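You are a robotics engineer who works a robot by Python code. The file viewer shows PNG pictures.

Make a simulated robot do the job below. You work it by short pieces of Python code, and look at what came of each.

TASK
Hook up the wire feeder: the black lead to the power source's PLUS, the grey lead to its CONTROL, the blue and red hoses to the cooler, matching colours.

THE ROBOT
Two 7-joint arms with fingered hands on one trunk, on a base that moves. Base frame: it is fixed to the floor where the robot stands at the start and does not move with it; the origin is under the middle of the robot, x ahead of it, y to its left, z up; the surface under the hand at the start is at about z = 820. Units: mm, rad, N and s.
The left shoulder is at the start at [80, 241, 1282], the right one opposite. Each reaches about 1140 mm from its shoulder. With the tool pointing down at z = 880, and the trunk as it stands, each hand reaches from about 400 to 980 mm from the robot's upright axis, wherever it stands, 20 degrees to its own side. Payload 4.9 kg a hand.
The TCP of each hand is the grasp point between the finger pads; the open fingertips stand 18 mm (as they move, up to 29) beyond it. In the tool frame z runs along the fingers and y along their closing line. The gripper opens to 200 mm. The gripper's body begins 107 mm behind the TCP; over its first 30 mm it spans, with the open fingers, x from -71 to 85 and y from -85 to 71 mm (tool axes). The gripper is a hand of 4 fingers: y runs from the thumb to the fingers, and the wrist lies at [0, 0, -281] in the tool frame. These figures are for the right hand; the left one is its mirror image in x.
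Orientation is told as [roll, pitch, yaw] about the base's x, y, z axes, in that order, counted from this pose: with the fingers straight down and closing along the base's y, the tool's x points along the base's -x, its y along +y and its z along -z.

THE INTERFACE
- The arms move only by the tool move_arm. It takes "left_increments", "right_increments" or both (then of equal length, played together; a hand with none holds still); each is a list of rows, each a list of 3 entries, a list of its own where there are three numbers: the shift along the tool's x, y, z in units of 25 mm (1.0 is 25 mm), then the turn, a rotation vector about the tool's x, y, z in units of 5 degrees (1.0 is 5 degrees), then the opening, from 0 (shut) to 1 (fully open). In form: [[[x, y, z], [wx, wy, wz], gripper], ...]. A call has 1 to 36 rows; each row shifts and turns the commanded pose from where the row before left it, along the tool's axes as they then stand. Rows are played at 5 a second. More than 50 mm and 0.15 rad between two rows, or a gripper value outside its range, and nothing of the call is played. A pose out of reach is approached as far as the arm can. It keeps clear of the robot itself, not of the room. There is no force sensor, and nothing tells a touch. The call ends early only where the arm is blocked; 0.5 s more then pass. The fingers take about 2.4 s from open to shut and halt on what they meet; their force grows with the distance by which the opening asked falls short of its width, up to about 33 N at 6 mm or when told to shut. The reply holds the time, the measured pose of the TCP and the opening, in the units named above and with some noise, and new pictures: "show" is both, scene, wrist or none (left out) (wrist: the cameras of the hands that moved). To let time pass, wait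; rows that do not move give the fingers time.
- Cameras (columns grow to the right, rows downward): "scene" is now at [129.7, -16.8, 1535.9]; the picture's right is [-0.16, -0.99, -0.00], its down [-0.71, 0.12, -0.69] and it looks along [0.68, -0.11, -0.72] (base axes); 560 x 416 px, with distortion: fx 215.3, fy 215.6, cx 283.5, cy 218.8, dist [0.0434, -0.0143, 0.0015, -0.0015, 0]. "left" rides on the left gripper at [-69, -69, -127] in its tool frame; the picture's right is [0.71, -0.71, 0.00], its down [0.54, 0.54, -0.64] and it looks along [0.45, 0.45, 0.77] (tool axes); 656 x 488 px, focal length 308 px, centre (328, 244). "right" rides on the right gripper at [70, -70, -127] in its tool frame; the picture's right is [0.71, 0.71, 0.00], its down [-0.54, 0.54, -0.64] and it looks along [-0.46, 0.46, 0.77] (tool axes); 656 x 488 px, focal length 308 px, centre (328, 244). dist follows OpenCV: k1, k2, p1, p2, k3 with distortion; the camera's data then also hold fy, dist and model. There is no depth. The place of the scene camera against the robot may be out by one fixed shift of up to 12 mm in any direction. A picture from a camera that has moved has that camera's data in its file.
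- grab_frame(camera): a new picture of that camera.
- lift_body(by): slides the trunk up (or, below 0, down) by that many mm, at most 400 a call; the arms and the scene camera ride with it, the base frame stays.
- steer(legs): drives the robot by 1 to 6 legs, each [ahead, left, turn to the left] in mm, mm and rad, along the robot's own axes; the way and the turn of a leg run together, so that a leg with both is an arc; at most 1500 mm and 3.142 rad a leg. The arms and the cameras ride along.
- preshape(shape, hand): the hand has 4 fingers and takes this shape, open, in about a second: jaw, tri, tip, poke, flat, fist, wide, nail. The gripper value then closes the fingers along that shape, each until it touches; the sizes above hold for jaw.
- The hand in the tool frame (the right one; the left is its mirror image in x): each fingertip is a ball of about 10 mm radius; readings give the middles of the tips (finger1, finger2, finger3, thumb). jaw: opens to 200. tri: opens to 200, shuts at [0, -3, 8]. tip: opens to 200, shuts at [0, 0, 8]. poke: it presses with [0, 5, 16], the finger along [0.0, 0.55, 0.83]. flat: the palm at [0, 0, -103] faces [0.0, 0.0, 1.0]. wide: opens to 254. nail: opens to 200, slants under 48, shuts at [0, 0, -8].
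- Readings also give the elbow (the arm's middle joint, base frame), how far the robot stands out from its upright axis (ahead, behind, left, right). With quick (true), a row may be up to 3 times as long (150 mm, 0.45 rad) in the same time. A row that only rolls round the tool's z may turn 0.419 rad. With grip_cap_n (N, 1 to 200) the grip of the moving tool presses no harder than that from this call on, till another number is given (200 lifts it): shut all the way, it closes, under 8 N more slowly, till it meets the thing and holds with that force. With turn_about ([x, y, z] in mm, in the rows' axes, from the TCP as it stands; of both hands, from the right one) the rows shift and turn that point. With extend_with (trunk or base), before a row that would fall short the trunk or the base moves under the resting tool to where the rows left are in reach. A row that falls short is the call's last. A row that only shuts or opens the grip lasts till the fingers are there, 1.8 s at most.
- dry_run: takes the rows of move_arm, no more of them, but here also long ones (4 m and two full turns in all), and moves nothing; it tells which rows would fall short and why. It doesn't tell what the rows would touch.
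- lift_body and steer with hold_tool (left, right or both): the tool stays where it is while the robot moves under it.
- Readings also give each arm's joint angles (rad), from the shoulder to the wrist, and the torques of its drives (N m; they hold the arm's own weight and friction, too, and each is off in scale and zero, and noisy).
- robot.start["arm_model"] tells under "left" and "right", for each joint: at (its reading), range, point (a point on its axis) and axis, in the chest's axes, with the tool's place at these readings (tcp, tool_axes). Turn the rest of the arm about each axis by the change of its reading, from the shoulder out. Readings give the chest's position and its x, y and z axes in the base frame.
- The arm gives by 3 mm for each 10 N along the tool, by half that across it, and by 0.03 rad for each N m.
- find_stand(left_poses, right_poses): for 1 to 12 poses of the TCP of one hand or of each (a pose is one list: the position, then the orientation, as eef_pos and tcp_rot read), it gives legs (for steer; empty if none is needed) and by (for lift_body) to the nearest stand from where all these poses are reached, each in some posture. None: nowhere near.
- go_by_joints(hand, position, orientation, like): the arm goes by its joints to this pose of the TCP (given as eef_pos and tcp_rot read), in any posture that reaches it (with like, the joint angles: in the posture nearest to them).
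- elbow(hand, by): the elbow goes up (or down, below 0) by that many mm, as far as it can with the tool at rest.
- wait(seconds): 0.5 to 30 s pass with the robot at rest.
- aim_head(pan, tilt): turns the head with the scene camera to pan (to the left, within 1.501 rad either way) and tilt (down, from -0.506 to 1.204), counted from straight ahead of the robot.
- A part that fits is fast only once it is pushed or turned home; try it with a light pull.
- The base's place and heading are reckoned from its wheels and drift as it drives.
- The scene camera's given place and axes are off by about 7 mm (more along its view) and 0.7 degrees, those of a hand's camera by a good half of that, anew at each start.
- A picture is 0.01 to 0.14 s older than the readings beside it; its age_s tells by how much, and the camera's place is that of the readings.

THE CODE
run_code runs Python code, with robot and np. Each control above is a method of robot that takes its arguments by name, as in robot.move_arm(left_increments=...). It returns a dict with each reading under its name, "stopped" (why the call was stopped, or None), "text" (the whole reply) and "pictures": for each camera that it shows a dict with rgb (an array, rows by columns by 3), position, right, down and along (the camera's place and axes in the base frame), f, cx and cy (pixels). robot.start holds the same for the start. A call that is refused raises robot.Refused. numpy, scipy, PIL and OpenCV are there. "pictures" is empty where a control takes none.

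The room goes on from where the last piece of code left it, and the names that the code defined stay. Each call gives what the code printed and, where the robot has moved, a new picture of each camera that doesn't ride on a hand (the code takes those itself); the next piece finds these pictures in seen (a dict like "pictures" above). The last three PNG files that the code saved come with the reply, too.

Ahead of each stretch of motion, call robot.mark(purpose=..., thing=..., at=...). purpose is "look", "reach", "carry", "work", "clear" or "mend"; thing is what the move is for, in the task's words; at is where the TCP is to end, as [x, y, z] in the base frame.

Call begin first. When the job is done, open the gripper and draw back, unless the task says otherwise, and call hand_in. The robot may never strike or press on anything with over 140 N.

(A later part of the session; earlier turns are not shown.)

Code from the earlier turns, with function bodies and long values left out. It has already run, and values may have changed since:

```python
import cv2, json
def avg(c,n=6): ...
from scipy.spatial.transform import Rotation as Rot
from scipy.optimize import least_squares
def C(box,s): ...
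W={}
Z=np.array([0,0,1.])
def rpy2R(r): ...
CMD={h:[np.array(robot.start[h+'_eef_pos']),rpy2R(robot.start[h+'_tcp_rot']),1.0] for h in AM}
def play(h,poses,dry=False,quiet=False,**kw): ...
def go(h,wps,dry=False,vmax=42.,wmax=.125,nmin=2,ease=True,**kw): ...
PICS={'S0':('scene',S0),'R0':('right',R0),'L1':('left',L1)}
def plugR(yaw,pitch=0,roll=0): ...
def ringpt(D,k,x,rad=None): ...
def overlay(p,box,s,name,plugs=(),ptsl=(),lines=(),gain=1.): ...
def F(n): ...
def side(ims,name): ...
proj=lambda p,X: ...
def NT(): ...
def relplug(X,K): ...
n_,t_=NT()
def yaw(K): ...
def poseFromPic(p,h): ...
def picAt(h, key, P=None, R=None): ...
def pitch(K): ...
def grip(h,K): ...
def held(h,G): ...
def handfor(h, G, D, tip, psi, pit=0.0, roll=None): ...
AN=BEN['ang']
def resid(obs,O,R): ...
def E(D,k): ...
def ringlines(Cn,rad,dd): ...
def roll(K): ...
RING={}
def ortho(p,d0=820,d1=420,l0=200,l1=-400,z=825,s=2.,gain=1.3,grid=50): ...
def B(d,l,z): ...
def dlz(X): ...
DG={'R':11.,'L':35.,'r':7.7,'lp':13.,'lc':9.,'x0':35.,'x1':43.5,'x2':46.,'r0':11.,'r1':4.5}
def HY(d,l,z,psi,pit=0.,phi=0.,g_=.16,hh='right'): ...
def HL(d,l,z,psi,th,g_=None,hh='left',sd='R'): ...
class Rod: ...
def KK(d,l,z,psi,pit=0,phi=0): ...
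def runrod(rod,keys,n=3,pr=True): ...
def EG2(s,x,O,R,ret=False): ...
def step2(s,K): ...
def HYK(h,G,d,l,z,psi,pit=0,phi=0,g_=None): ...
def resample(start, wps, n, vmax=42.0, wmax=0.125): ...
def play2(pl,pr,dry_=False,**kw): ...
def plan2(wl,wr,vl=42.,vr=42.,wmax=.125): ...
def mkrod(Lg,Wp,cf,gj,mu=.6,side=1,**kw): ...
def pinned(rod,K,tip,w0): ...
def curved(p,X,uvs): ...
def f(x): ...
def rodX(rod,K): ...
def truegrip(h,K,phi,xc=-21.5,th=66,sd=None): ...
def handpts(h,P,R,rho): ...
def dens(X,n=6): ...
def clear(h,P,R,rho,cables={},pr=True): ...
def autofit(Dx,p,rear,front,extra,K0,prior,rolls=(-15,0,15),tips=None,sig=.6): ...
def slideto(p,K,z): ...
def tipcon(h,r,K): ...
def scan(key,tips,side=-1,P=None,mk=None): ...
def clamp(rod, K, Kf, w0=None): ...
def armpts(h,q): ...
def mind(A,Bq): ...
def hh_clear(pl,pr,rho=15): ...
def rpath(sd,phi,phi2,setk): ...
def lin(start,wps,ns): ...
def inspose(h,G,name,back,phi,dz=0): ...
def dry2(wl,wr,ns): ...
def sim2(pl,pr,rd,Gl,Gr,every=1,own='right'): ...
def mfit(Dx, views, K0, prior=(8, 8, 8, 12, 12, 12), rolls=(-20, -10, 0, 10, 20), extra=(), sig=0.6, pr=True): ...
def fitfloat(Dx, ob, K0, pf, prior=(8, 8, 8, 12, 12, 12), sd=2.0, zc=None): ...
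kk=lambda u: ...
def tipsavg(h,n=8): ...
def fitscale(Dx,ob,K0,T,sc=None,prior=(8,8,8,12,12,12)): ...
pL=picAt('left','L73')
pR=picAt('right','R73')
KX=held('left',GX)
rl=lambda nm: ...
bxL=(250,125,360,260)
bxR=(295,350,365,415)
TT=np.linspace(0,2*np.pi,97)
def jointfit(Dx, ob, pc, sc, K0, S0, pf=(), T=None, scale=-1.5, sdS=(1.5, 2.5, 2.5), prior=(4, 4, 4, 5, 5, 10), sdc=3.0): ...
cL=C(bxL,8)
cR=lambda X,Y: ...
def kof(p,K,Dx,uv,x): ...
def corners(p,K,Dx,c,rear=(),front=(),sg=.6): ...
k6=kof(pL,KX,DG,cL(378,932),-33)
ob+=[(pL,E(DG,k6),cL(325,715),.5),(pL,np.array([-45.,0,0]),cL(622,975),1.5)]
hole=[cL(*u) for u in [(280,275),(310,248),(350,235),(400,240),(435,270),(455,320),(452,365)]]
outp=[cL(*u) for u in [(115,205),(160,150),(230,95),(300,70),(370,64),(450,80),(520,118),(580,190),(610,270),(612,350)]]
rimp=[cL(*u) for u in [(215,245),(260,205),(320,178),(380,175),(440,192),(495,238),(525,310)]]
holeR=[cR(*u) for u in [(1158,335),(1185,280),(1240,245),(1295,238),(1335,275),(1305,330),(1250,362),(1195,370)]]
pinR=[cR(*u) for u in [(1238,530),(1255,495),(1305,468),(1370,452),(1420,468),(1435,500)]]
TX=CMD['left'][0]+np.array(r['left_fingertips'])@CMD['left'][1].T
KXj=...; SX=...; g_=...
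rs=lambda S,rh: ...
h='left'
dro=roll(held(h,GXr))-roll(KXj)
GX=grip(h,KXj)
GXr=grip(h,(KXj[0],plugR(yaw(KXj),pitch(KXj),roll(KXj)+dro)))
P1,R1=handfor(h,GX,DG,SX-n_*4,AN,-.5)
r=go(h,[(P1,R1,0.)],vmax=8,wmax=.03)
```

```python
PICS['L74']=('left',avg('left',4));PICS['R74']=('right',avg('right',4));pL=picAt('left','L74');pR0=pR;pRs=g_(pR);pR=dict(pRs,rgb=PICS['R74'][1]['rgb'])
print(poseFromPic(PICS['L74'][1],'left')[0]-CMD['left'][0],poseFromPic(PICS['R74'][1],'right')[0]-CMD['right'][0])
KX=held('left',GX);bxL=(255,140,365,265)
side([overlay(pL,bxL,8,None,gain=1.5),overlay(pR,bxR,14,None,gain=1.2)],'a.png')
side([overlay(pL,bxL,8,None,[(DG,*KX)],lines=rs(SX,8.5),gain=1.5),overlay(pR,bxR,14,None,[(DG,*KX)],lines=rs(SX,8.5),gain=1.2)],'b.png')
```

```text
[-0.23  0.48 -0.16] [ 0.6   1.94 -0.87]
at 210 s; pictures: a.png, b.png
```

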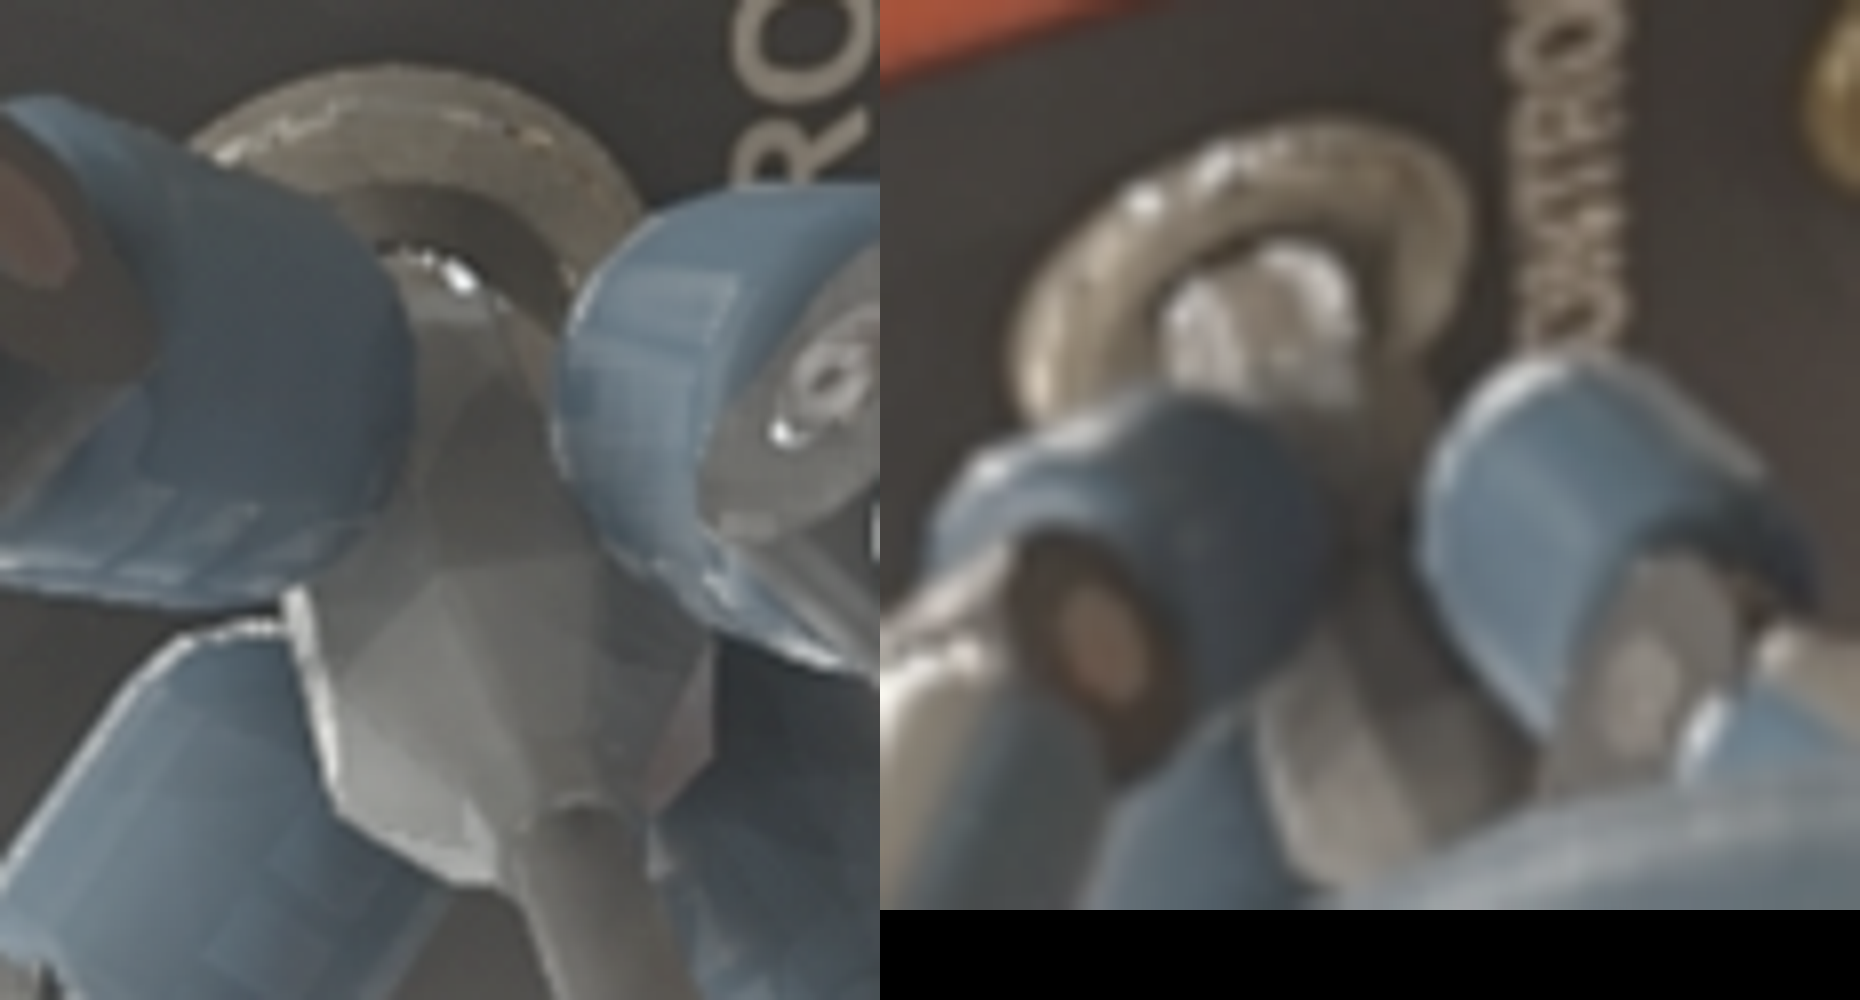

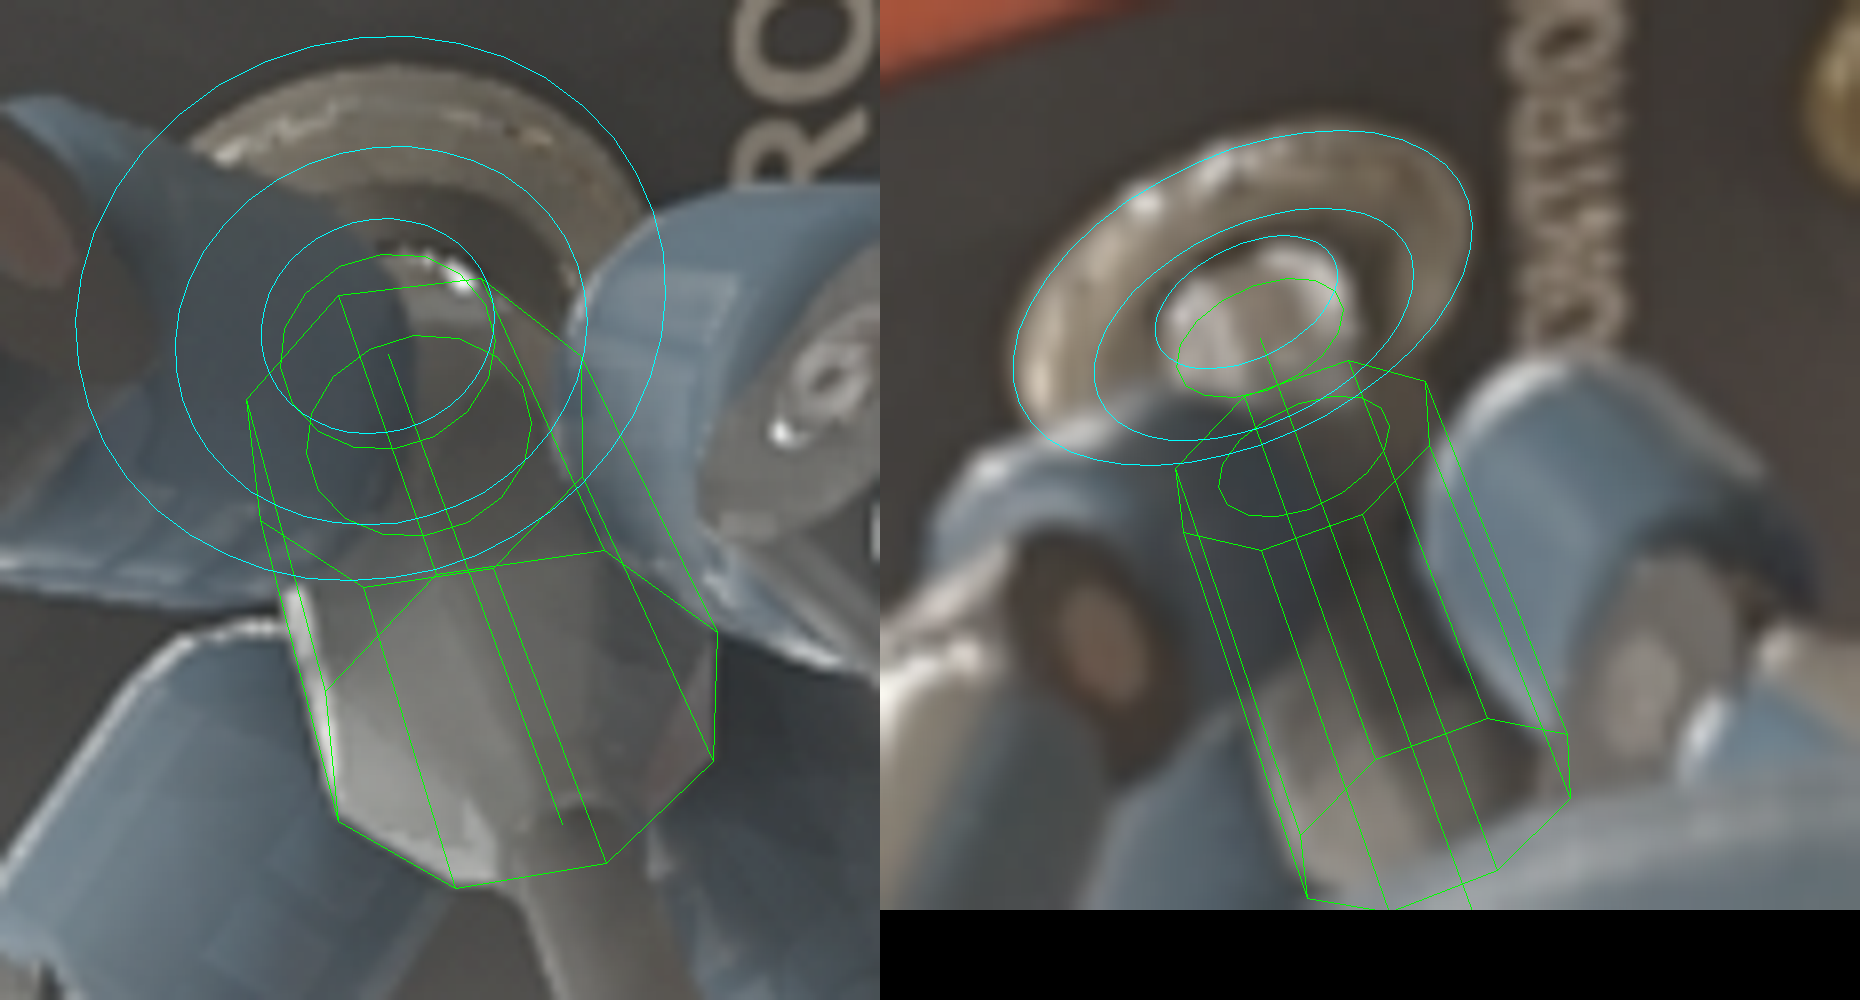

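```python
cL=C(bxL,8)
ob=corners(pL,KX,DG,cL,[(438,568),(597,552),(713,635),(712,752),(338,812),(455,883)],[(475,290)])
k6=kof(pL,KX,DG,cL(338,812),-33);ob+=[(pL,E(DG,k6),cL(285,595),.5),(pL,np.array([-45.,0,0]),cL(582,855),1.5)]
outp=[cL(*u) for u in [(195,140),(260,98),(330,70),(400,63),(470,75),(540,110),(600,160),(640,210)]]
rimp=[cL(*u) for u in [(340,195),(400,182),(460,190),(520,222),(560,270)]]
pinR=[cR(*u) for u in [(1168,320),(1190,280),(1240,252),(1290,242),(1335,262),(1352,300)]]
obR=corners(pR,KX,DG,cR,[(1265,740),(1300,870),(1390,725),(1490,685)],[],1.)
KXk,SX2,g2=jointfit(DG,ob,[(pR,12,7.7,pinR,.5),(pL,12,7.7,[cL(385,256),cL(430,258)],.6)],[(pL,*RING['out'],outp,.4),(pL,*RING['rim'],rimp,.7),(pR,None,-.25,holeR,.4)],KX,SX-np.array([3,0,0]),[pR],CMD['left'][0]+np.array(r['left_fingertips'])@CMD['left'][1].T,sdS=(1,1,1),prior=(1,1,1,2,2,3))
```

```text
x [-0.3 -0.1 -0.1 -0.   0.   0.1 -0.2  0.3  0.7 -1.6  8.3 -2.5  2.2  0.4]
[np.float64(1.9), np.float64(2.3), np.float64(0.7), np.float64(1.9), np.float64(1.3), np.float64(0.4), np.float64(1.3)]
tip-socket d,l,z [-1.1 -1.  -0.8] +- [0.6 0.4 0.3] head 0.1 pitch -0.6 roll -45.8 socket [812.7 -29.3 971.2]
at 210 s; pictures: none, as the robot has not moved
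```

```python
P0=CMD[h][0]+t_*.8+Z*.7;R0=CMD[h][1]
robot.mark(purpose='work',thing='grey lead',at=[float(x) for x in P0+n_*12])
r=play(h,[(P0,R0,0.)]+[(P0+n_*x,R0,0.) for x in (2,4,6,8,10,12)],quiet=True,grip_cap_n=24)
def lag(r,h,P0): e=np.array(r[h+'_eef_pos'])-P0;print('t',r['time_s'],'cmd %.1f'%((CMD[h][0]-P0)@n_),'reached d,l,z',np.array([e@n_,e@t_,e[2]]).round(1),'rot',np.degrees(Rot.from_matrix(rpy2R(r[h+'_tcp_rot'])@CMD[h][1].T).as_rotvec()).round(1),'w',r[h+'_grip_width'],r[h+'_fingertips'],r['stopped'])
lag(r,h,P0)
```

```text
t 211.5 cmd 12.0 reached d,l,z [7.2 1.  0.3] rot [ 0.1 -0.   0.2] w 22.3 [[-20.4, -1.2, 6.9], [-0.4, 17.0, 5.7], [15.8, 0.2, 6.6], [0.2, -19.3, 6.5]] None
at 212 s; pictures: scene
```

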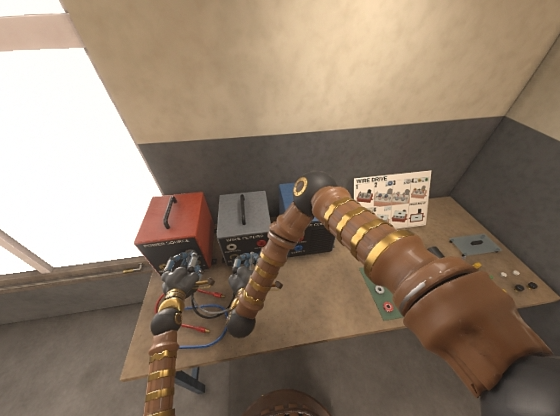

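```python
def two(key,K,S,name='a.png',bxL=(255,150,365,275),pRs=None):
    PICS['L'+key]=('left',avg('left',3));PICS['R'+key]=('right',avg('right',3));a=picAt('left','L'+key);b=dict(pRs,rgb=PICS['R'+key][1]['rgb'])
    print((poseFromPic(PICS['L'+key][1],'left')[0]-P0)@np.c_[n_,t_,Z])
    side([overlay(a,bxL,8,None,gain=1.5),overlay(b,bxR,14,None,[(DG,*K)],gain=1.2)],name);return a,b
pRs=g2(pR);Khome=(SX2-n_*1.5,KXk[1]);pL,pR=two('75',Khome,SX2,pRs=pRs)
```

```text
[ 8.67  0.93 -1.1 ]
at 212 s; pictures: a.png
```

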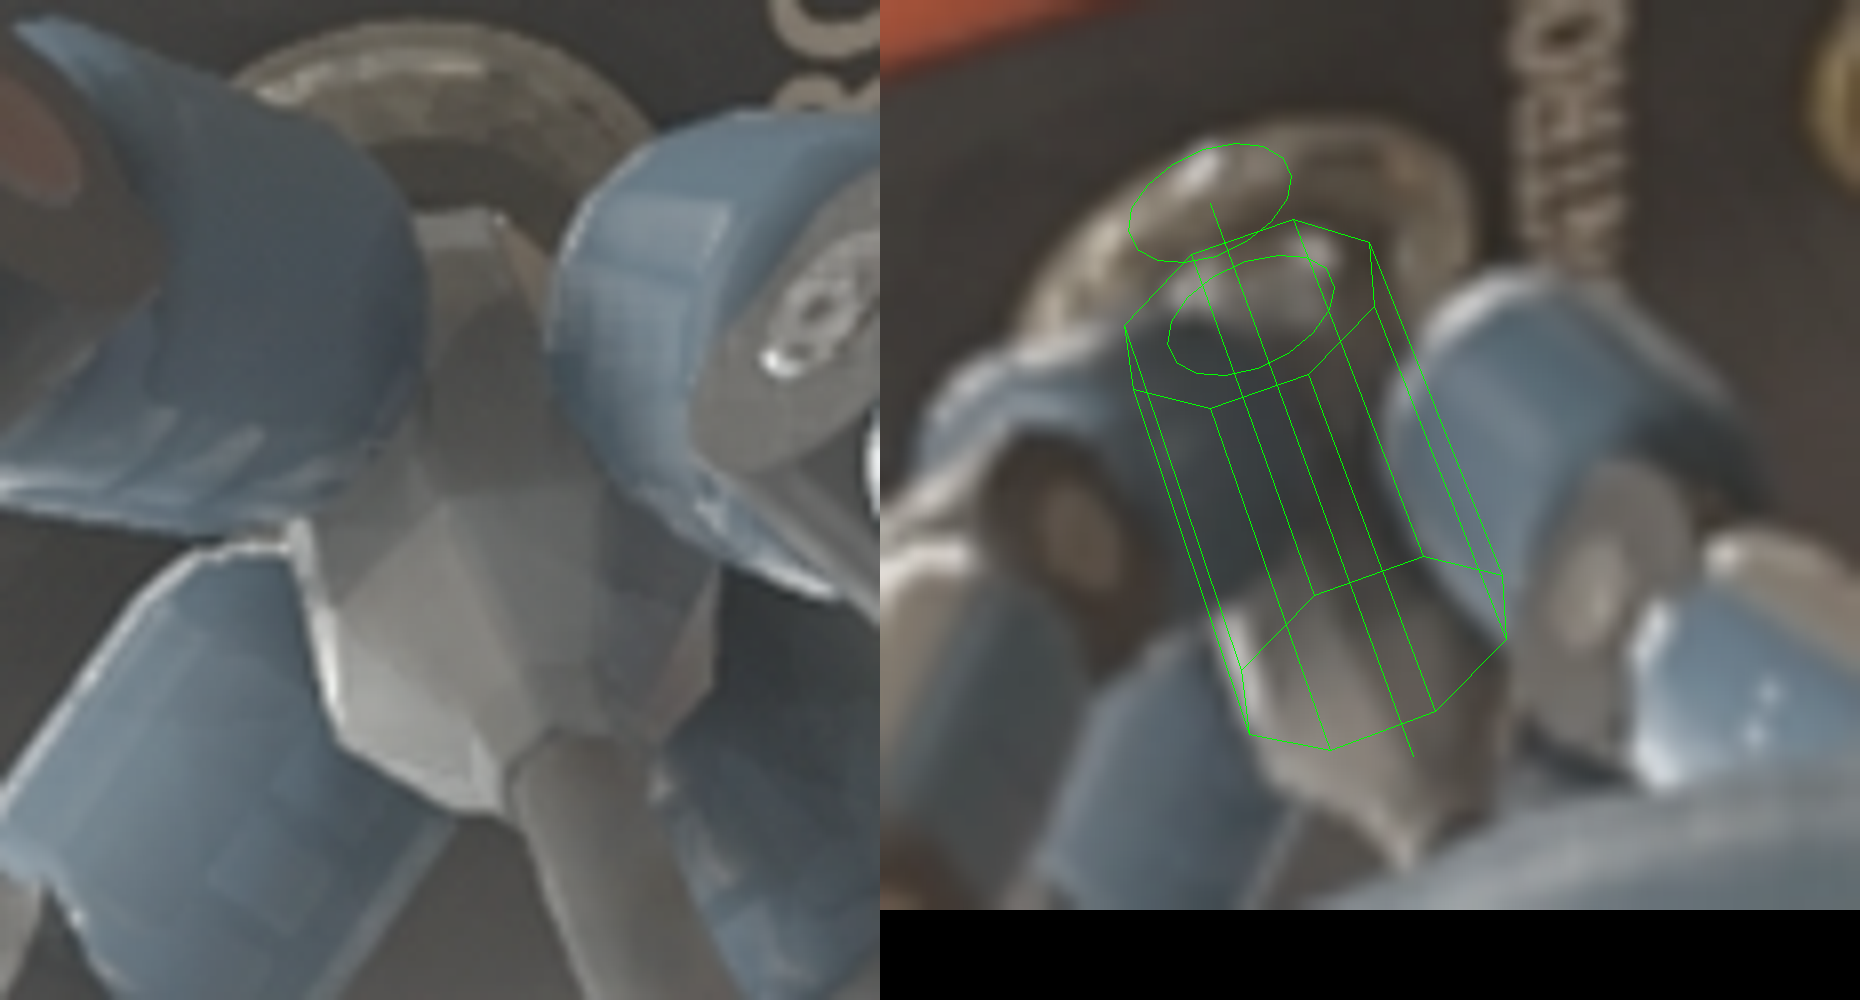

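```python
r=play(h,[(P0+n_*x,R0,0.) for x in (14,16,18,20,21,21)],quiet=True);lag(r,h,P0)
```

```text
t 213.5 cmd 21.0 reached d,l,z [14.1 -0.5 -0.3] rot [ 0.1 -0.  -0. ] w 22.2 [[-20.3, -0.7, 6.9], [-0.2, 16.1, 5.2], [15.8, 0.2, 6.6], [0.2, -19.3, 6.5]] None
at 214 s; pictures: scene
```

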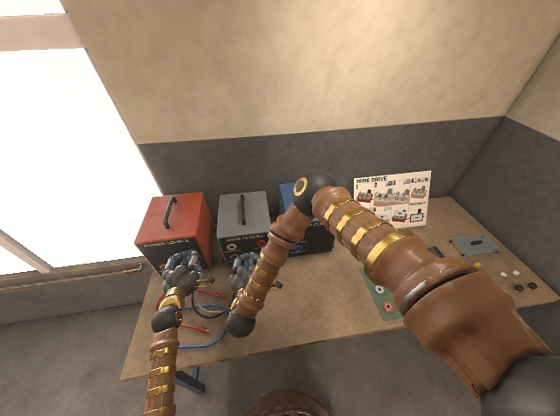

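```python
pL,pR=two('76',Khome,SX2,pRs=pRs)
```

```text
[16.44 -0.68 -1.24]
at 214 s; pictures: a.png
```

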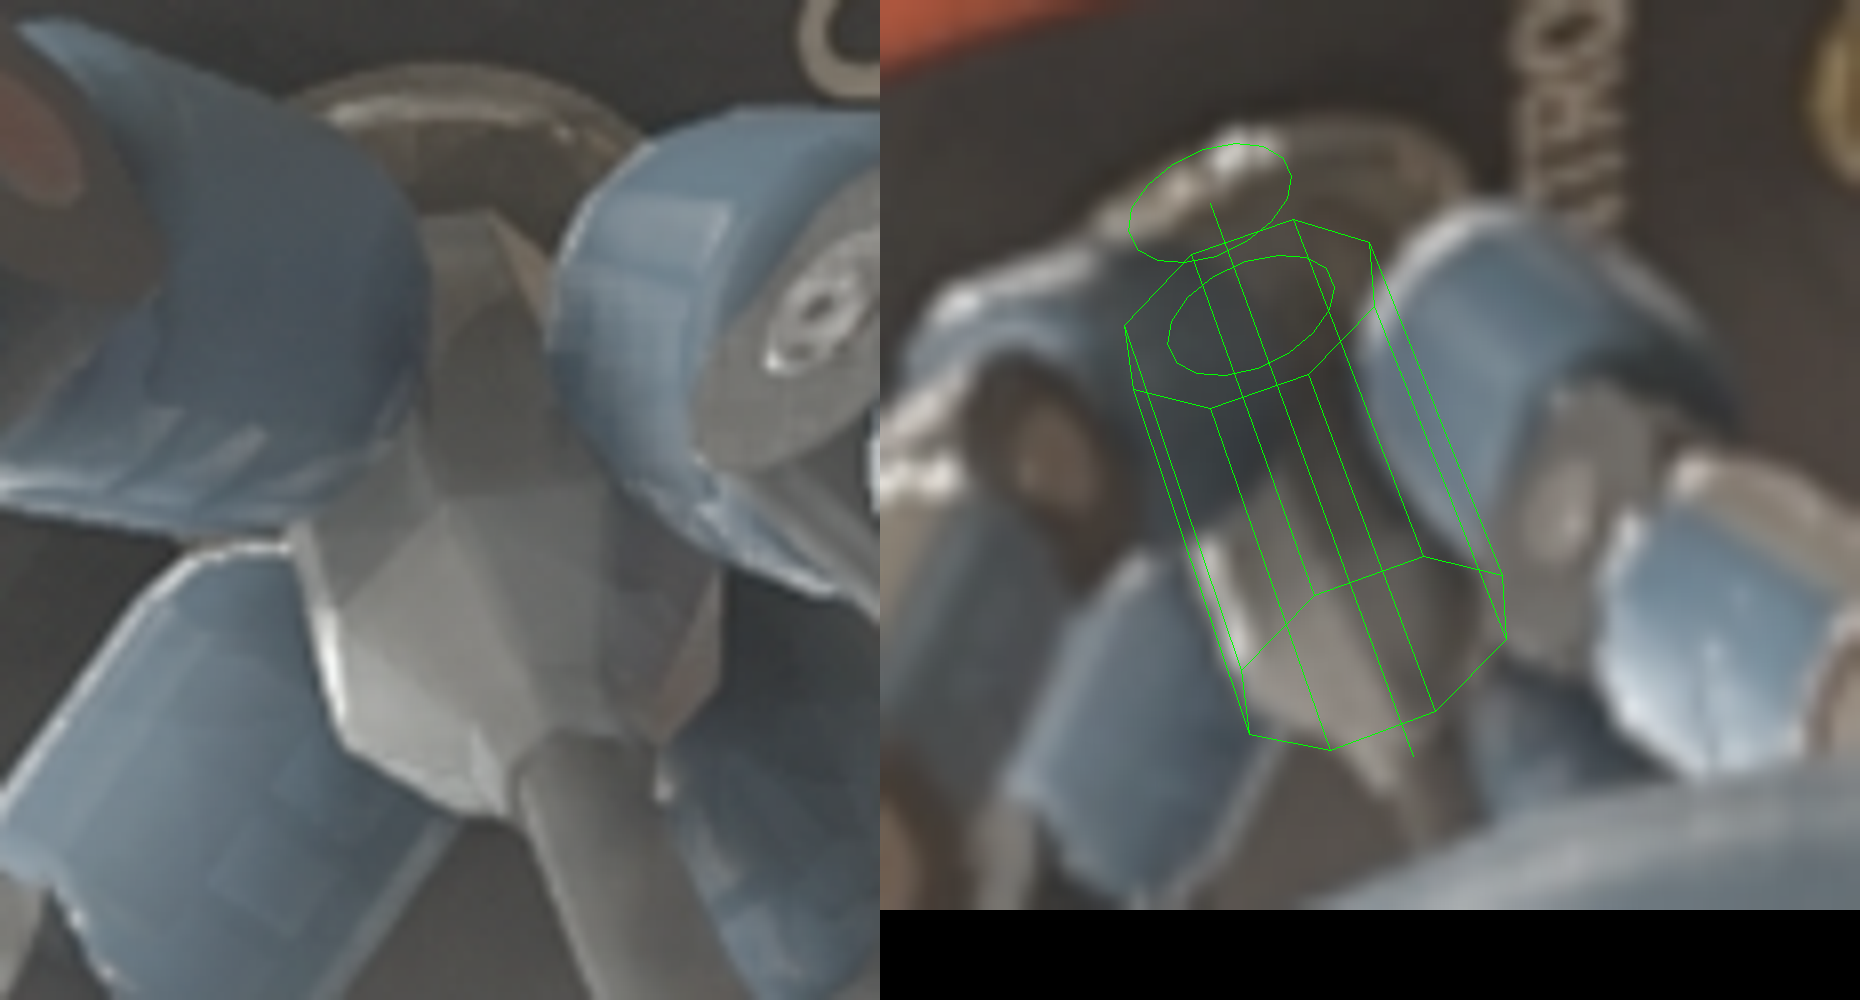

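```python
r=play(h,[(P0+n_*x,R0,0.) for x in (23,25,25)],quiet=True);lag(r,h,P0)
```

```text
t 214.6 cmd 25.0 reached d,l,z [14.5 -0.4 -0.1] rot [0.  0.2 0. ] w 22.8 [[-20.3, -0.7, 6.9], [-0.2, 16.1, 5.2], [16.3, -0.8, 7.1], [0.2, -19.3, 6.5]] None
at 215 s; pictures: scene
```

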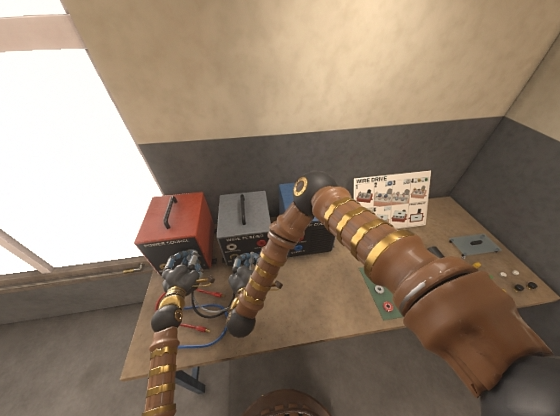

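```python
pL2,pR2=two('77',Khome,SX2,pRs=pRs)
def shift(a,b,box):
    A=cv2.cvtColor(a['rgb'],cv2.COLOR_RGB2GRAY).astype(np.float32)[box[1]:box[3],box[0]:box[2]];Bq=cv2.cvtColor(b['rgb'],cv2.COLOR_RGB2GRAY).astype(np.float32)
    M=np.array([[1,0,box[0]],[0,1,box[1]]],np.float32);_,M=cv2.findTransformECC(A,Bq,M,cv2.MOTION_TRANSLATION,(3,100,1e-6),None,1);return (M[:,2]-box[:2]).round(2)
print('plug in right view',shift(pR,pR2,(319,388,336,404)),'text',shift(pR,pR2,(338,340,352,364)),'left view plug',shift(pL,pL2,(296,212,335,250)),'ring',shift(pL,pL2,(292,152,332,170)))
```

```text
[15.3   0.62 -0.79]
plug in right view [ 0.11 -0.57] text [ 0.12 -0.54] left view plug [0.59 0.44] ring [0.13 0.16]
at 215 s; pictures: a.png
```

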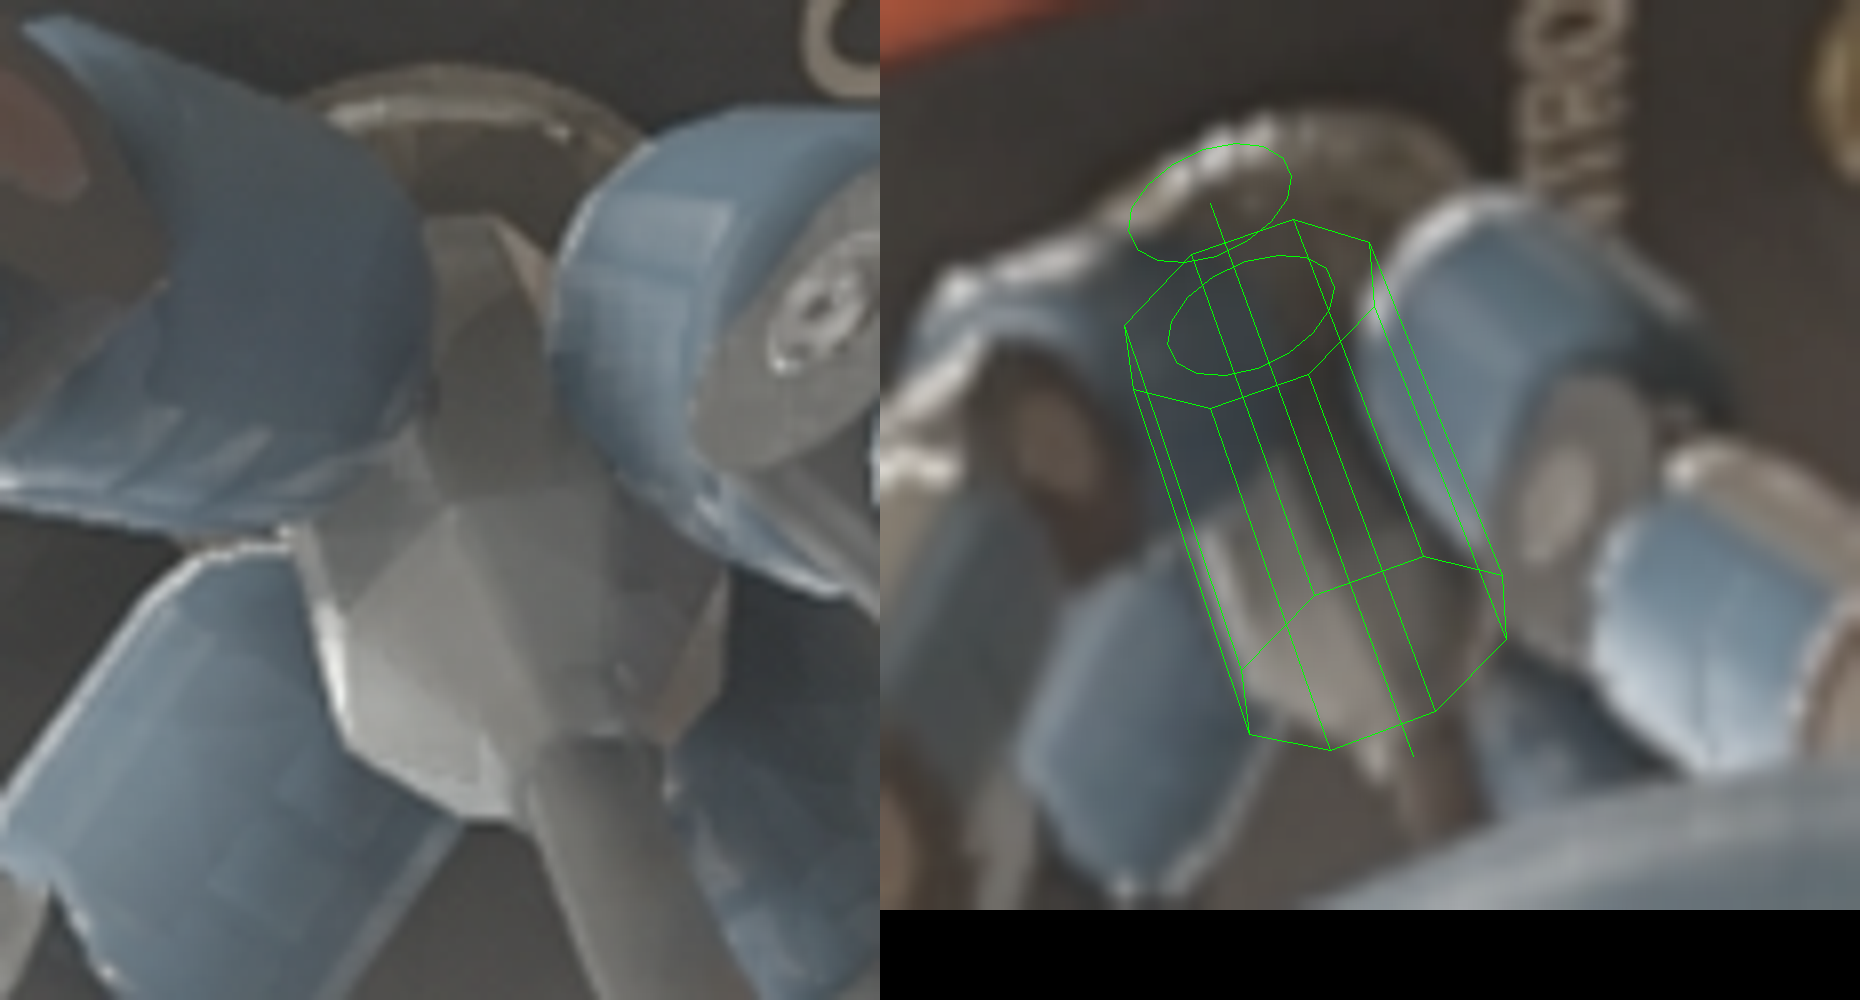

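```python
r=play(h,[(P0+n_*x,R0,0.) for x in (20,15,13,11.5,11.5,11.5)],quiet=True);lag(r,h,P0)
```

```text
t 216.3 cmd 11.5 reached d,l,z [14.2  0.6 -1.6] rot [ 0.1 -0.1  0.3] w 22.0 [[-20.0, -0.3, 7.2], [0.0, 17.5, 5.4], [15.4, -0.4, 7.1], [0.2, -19.3, 6.5]] None
at 216 s; pictures: scene
```

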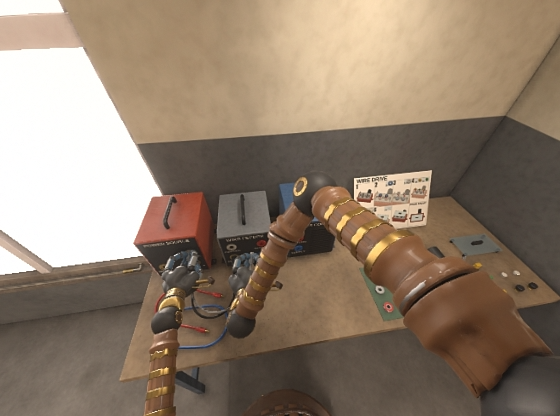

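```python
pL3,pR3=two('78',Khome,SX2,pRs=pRs)
print('plug in right view',shift(pR2,pR3,(319,388,336,404)),'text',shift(pR2,pR3,(338,340,352,364)),'left view plug',shift(pL2,pL3,(296,212,335,250)),'ring',shift(pL2,pL3,(292,152,332,170)))
```

```text
[13.96 -0.8  -1.23]
plug in right view [-0.47  1.81] text [-0.32  1.28] left view plug [-1.45 -1.5 ] ring [-0.86 -0.5 ]
at 216 s; pictures: a.png
```

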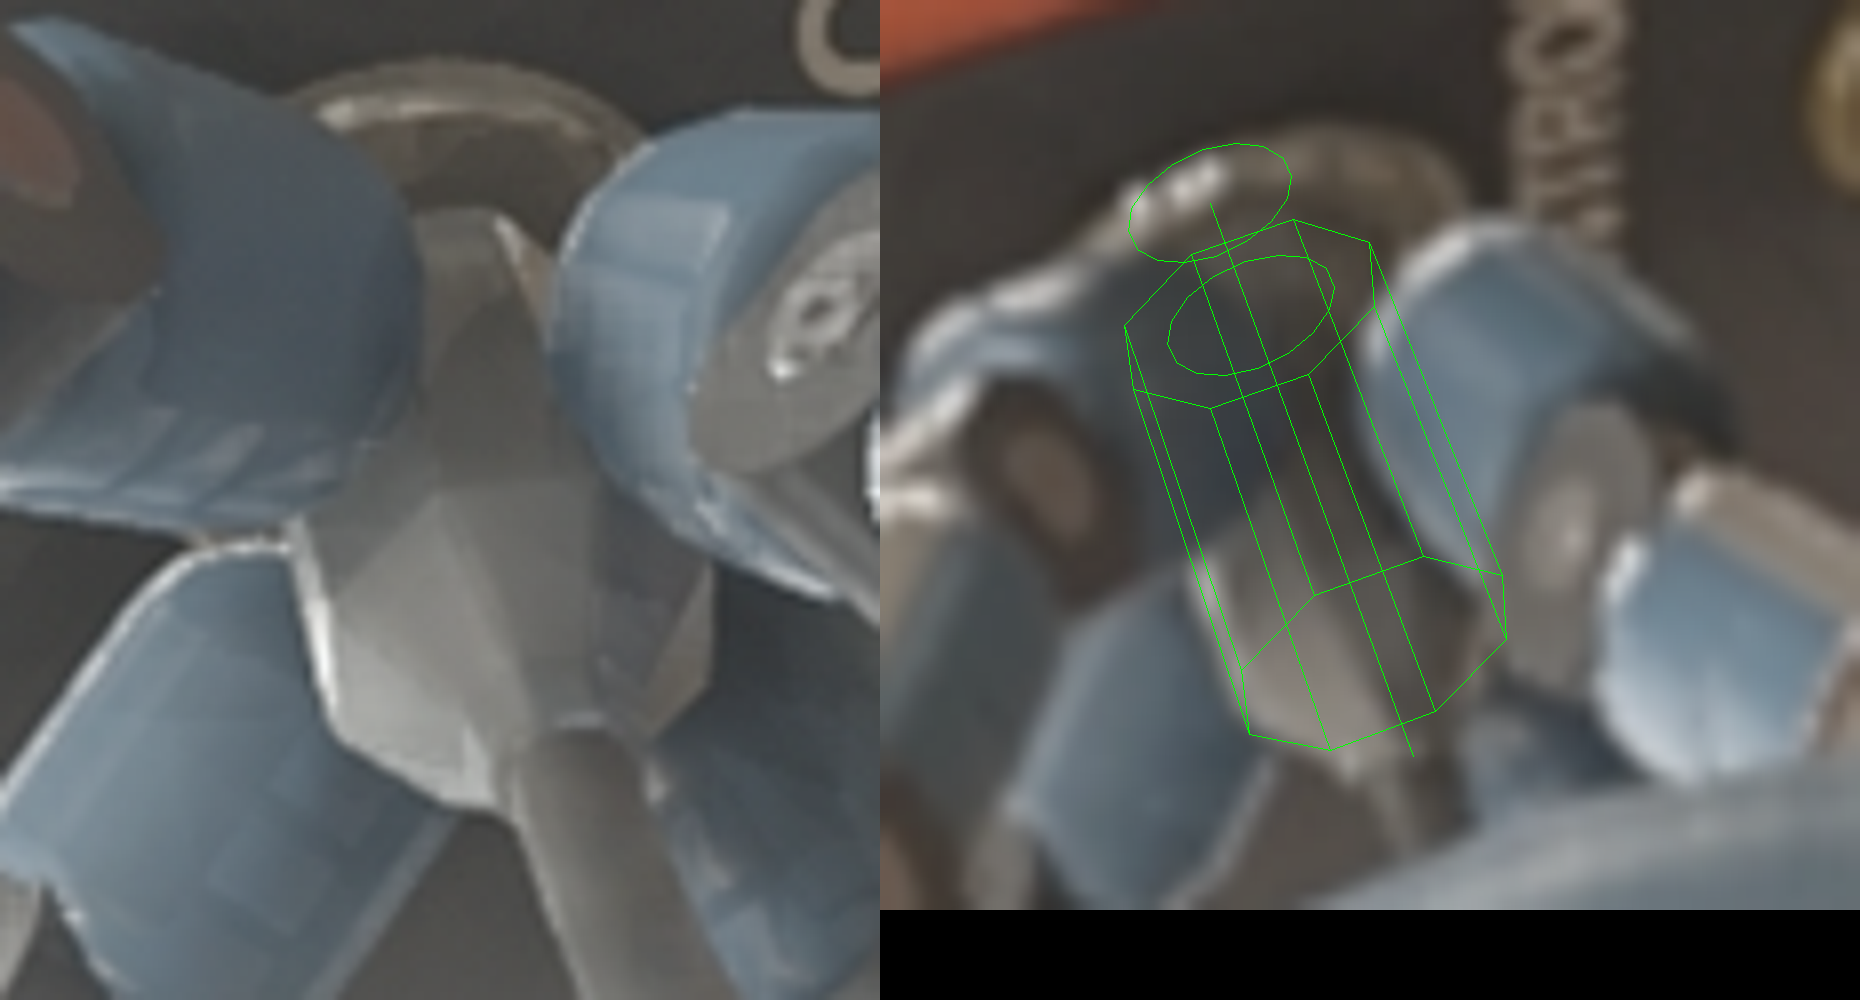

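```python
import linecache,re
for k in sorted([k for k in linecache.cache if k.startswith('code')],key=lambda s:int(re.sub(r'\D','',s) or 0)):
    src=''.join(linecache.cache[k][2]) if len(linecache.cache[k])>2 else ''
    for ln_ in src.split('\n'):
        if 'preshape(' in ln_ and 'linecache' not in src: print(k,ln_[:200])
print(list(PICS.keys()))
ortho(F('S67'),800,420,200,-260,825,3.,1.1).save('a.png')
best=[]
for nm,X in (('b1',B(512,80,829)),('r1',B(552,-62,829)),('r2',B(680,-115,829)),('b2',B(650,65,829))):
    o=[]
    for k,(cam,p_) in PICS.items():
        if cam=='scene': continue
        v=X-p_['position'];u=proj(p_,X)
        if v@p_['along']>0 and 20<u[0]<636 and 20<u[1]<300 and k[1:].isdigit() and int(k[1:])>=38: o.append((round(float(np.linalg.norm(v))),k,u.round().tolist()))
    print(nm,sorted(o)[:6])
```

```text
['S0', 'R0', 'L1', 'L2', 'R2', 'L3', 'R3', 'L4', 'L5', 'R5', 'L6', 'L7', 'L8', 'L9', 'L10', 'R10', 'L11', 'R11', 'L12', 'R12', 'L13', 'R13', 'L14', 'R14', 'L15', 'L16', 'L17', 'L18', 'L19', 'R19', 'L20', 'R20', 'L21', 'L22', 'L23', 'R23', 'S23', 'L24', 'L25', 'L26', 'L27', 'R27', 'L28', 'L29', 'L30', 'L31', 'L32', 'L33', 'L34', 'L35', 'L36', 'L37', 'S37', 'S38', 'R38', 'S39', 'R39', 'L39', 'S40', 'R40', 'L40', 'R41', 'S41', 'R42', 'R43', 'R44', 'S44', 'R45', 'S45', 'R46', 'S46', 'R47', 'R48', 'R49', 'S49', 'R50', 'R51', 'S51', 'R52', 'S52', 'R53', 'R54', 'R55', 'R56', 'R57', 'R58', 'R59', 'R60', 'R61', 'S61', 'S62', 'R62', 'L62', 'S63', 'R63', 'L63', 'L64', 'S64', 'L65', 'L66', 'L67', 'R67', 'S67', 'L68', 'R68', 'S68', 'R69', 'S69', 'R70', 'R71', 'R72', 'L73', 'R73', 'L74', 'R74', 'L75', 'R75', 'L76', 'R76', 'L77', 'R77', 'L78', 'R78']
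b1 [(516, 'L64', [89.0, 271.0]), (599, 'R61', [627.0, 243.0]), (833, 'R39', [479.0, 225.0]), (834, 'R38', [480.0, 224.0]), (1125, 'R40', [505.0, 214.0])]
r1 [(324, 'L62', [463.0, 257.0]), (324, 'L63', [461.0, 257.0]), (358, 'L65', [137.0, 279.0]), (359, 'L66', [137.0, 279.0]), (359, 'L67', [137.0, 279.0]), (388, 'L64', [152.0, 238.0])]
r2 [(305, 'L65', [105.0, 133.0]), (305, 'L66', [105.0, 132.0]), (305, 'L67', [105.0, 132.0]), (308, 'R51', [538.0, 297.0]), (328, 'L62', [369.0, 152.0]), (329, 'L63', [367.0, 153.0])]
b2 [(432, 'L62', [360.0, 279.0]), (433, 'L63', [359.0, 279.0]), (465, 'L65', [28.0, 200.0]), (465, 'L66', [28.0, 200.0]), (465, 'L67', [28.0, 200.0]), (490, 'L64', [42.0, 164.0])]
at 216 s; pictures: a.png
```

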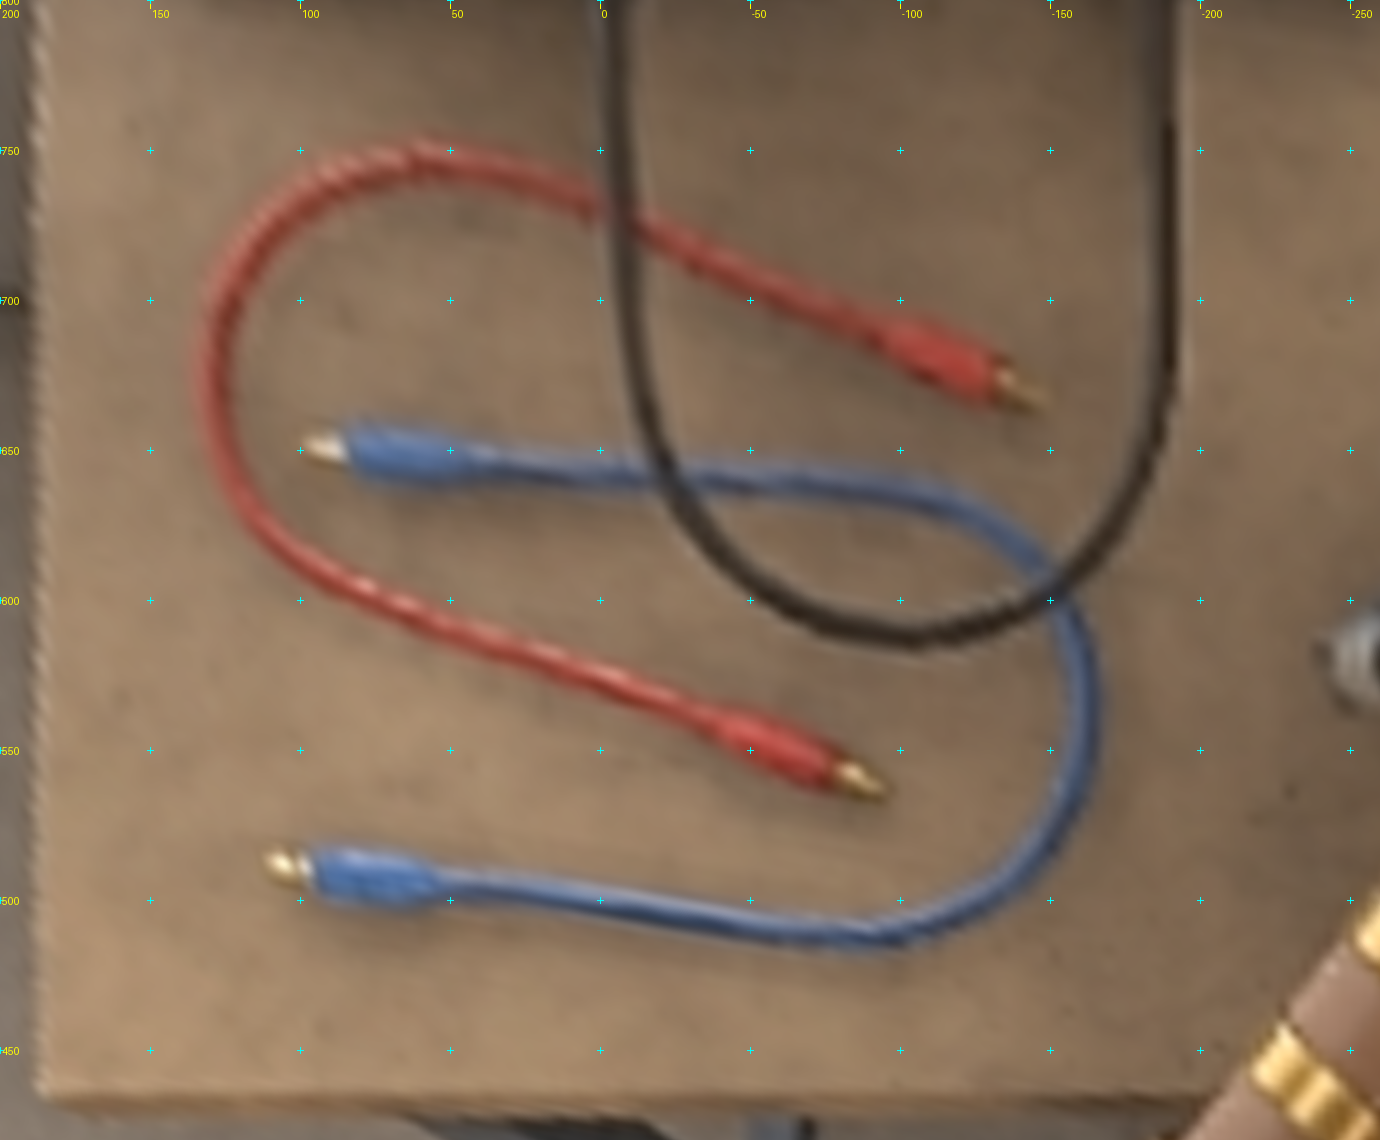

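```python
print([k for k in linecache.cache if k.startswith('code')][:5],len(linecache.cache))
pa,pb_=F('L62'),F('L67');ba=(335,120,410,180);bb=(70,100,145,160)
side([overlay(pa,ba,12,None,gain=1.2),overlay(pb_,bb,12,None,gain=1.2)],'a.png')
overlay(pa,(0,0,656,488),2,'b.png')
```

```text
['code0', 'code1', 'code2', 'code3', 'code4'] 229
at 216 s; pictures: a.png, b.png
```

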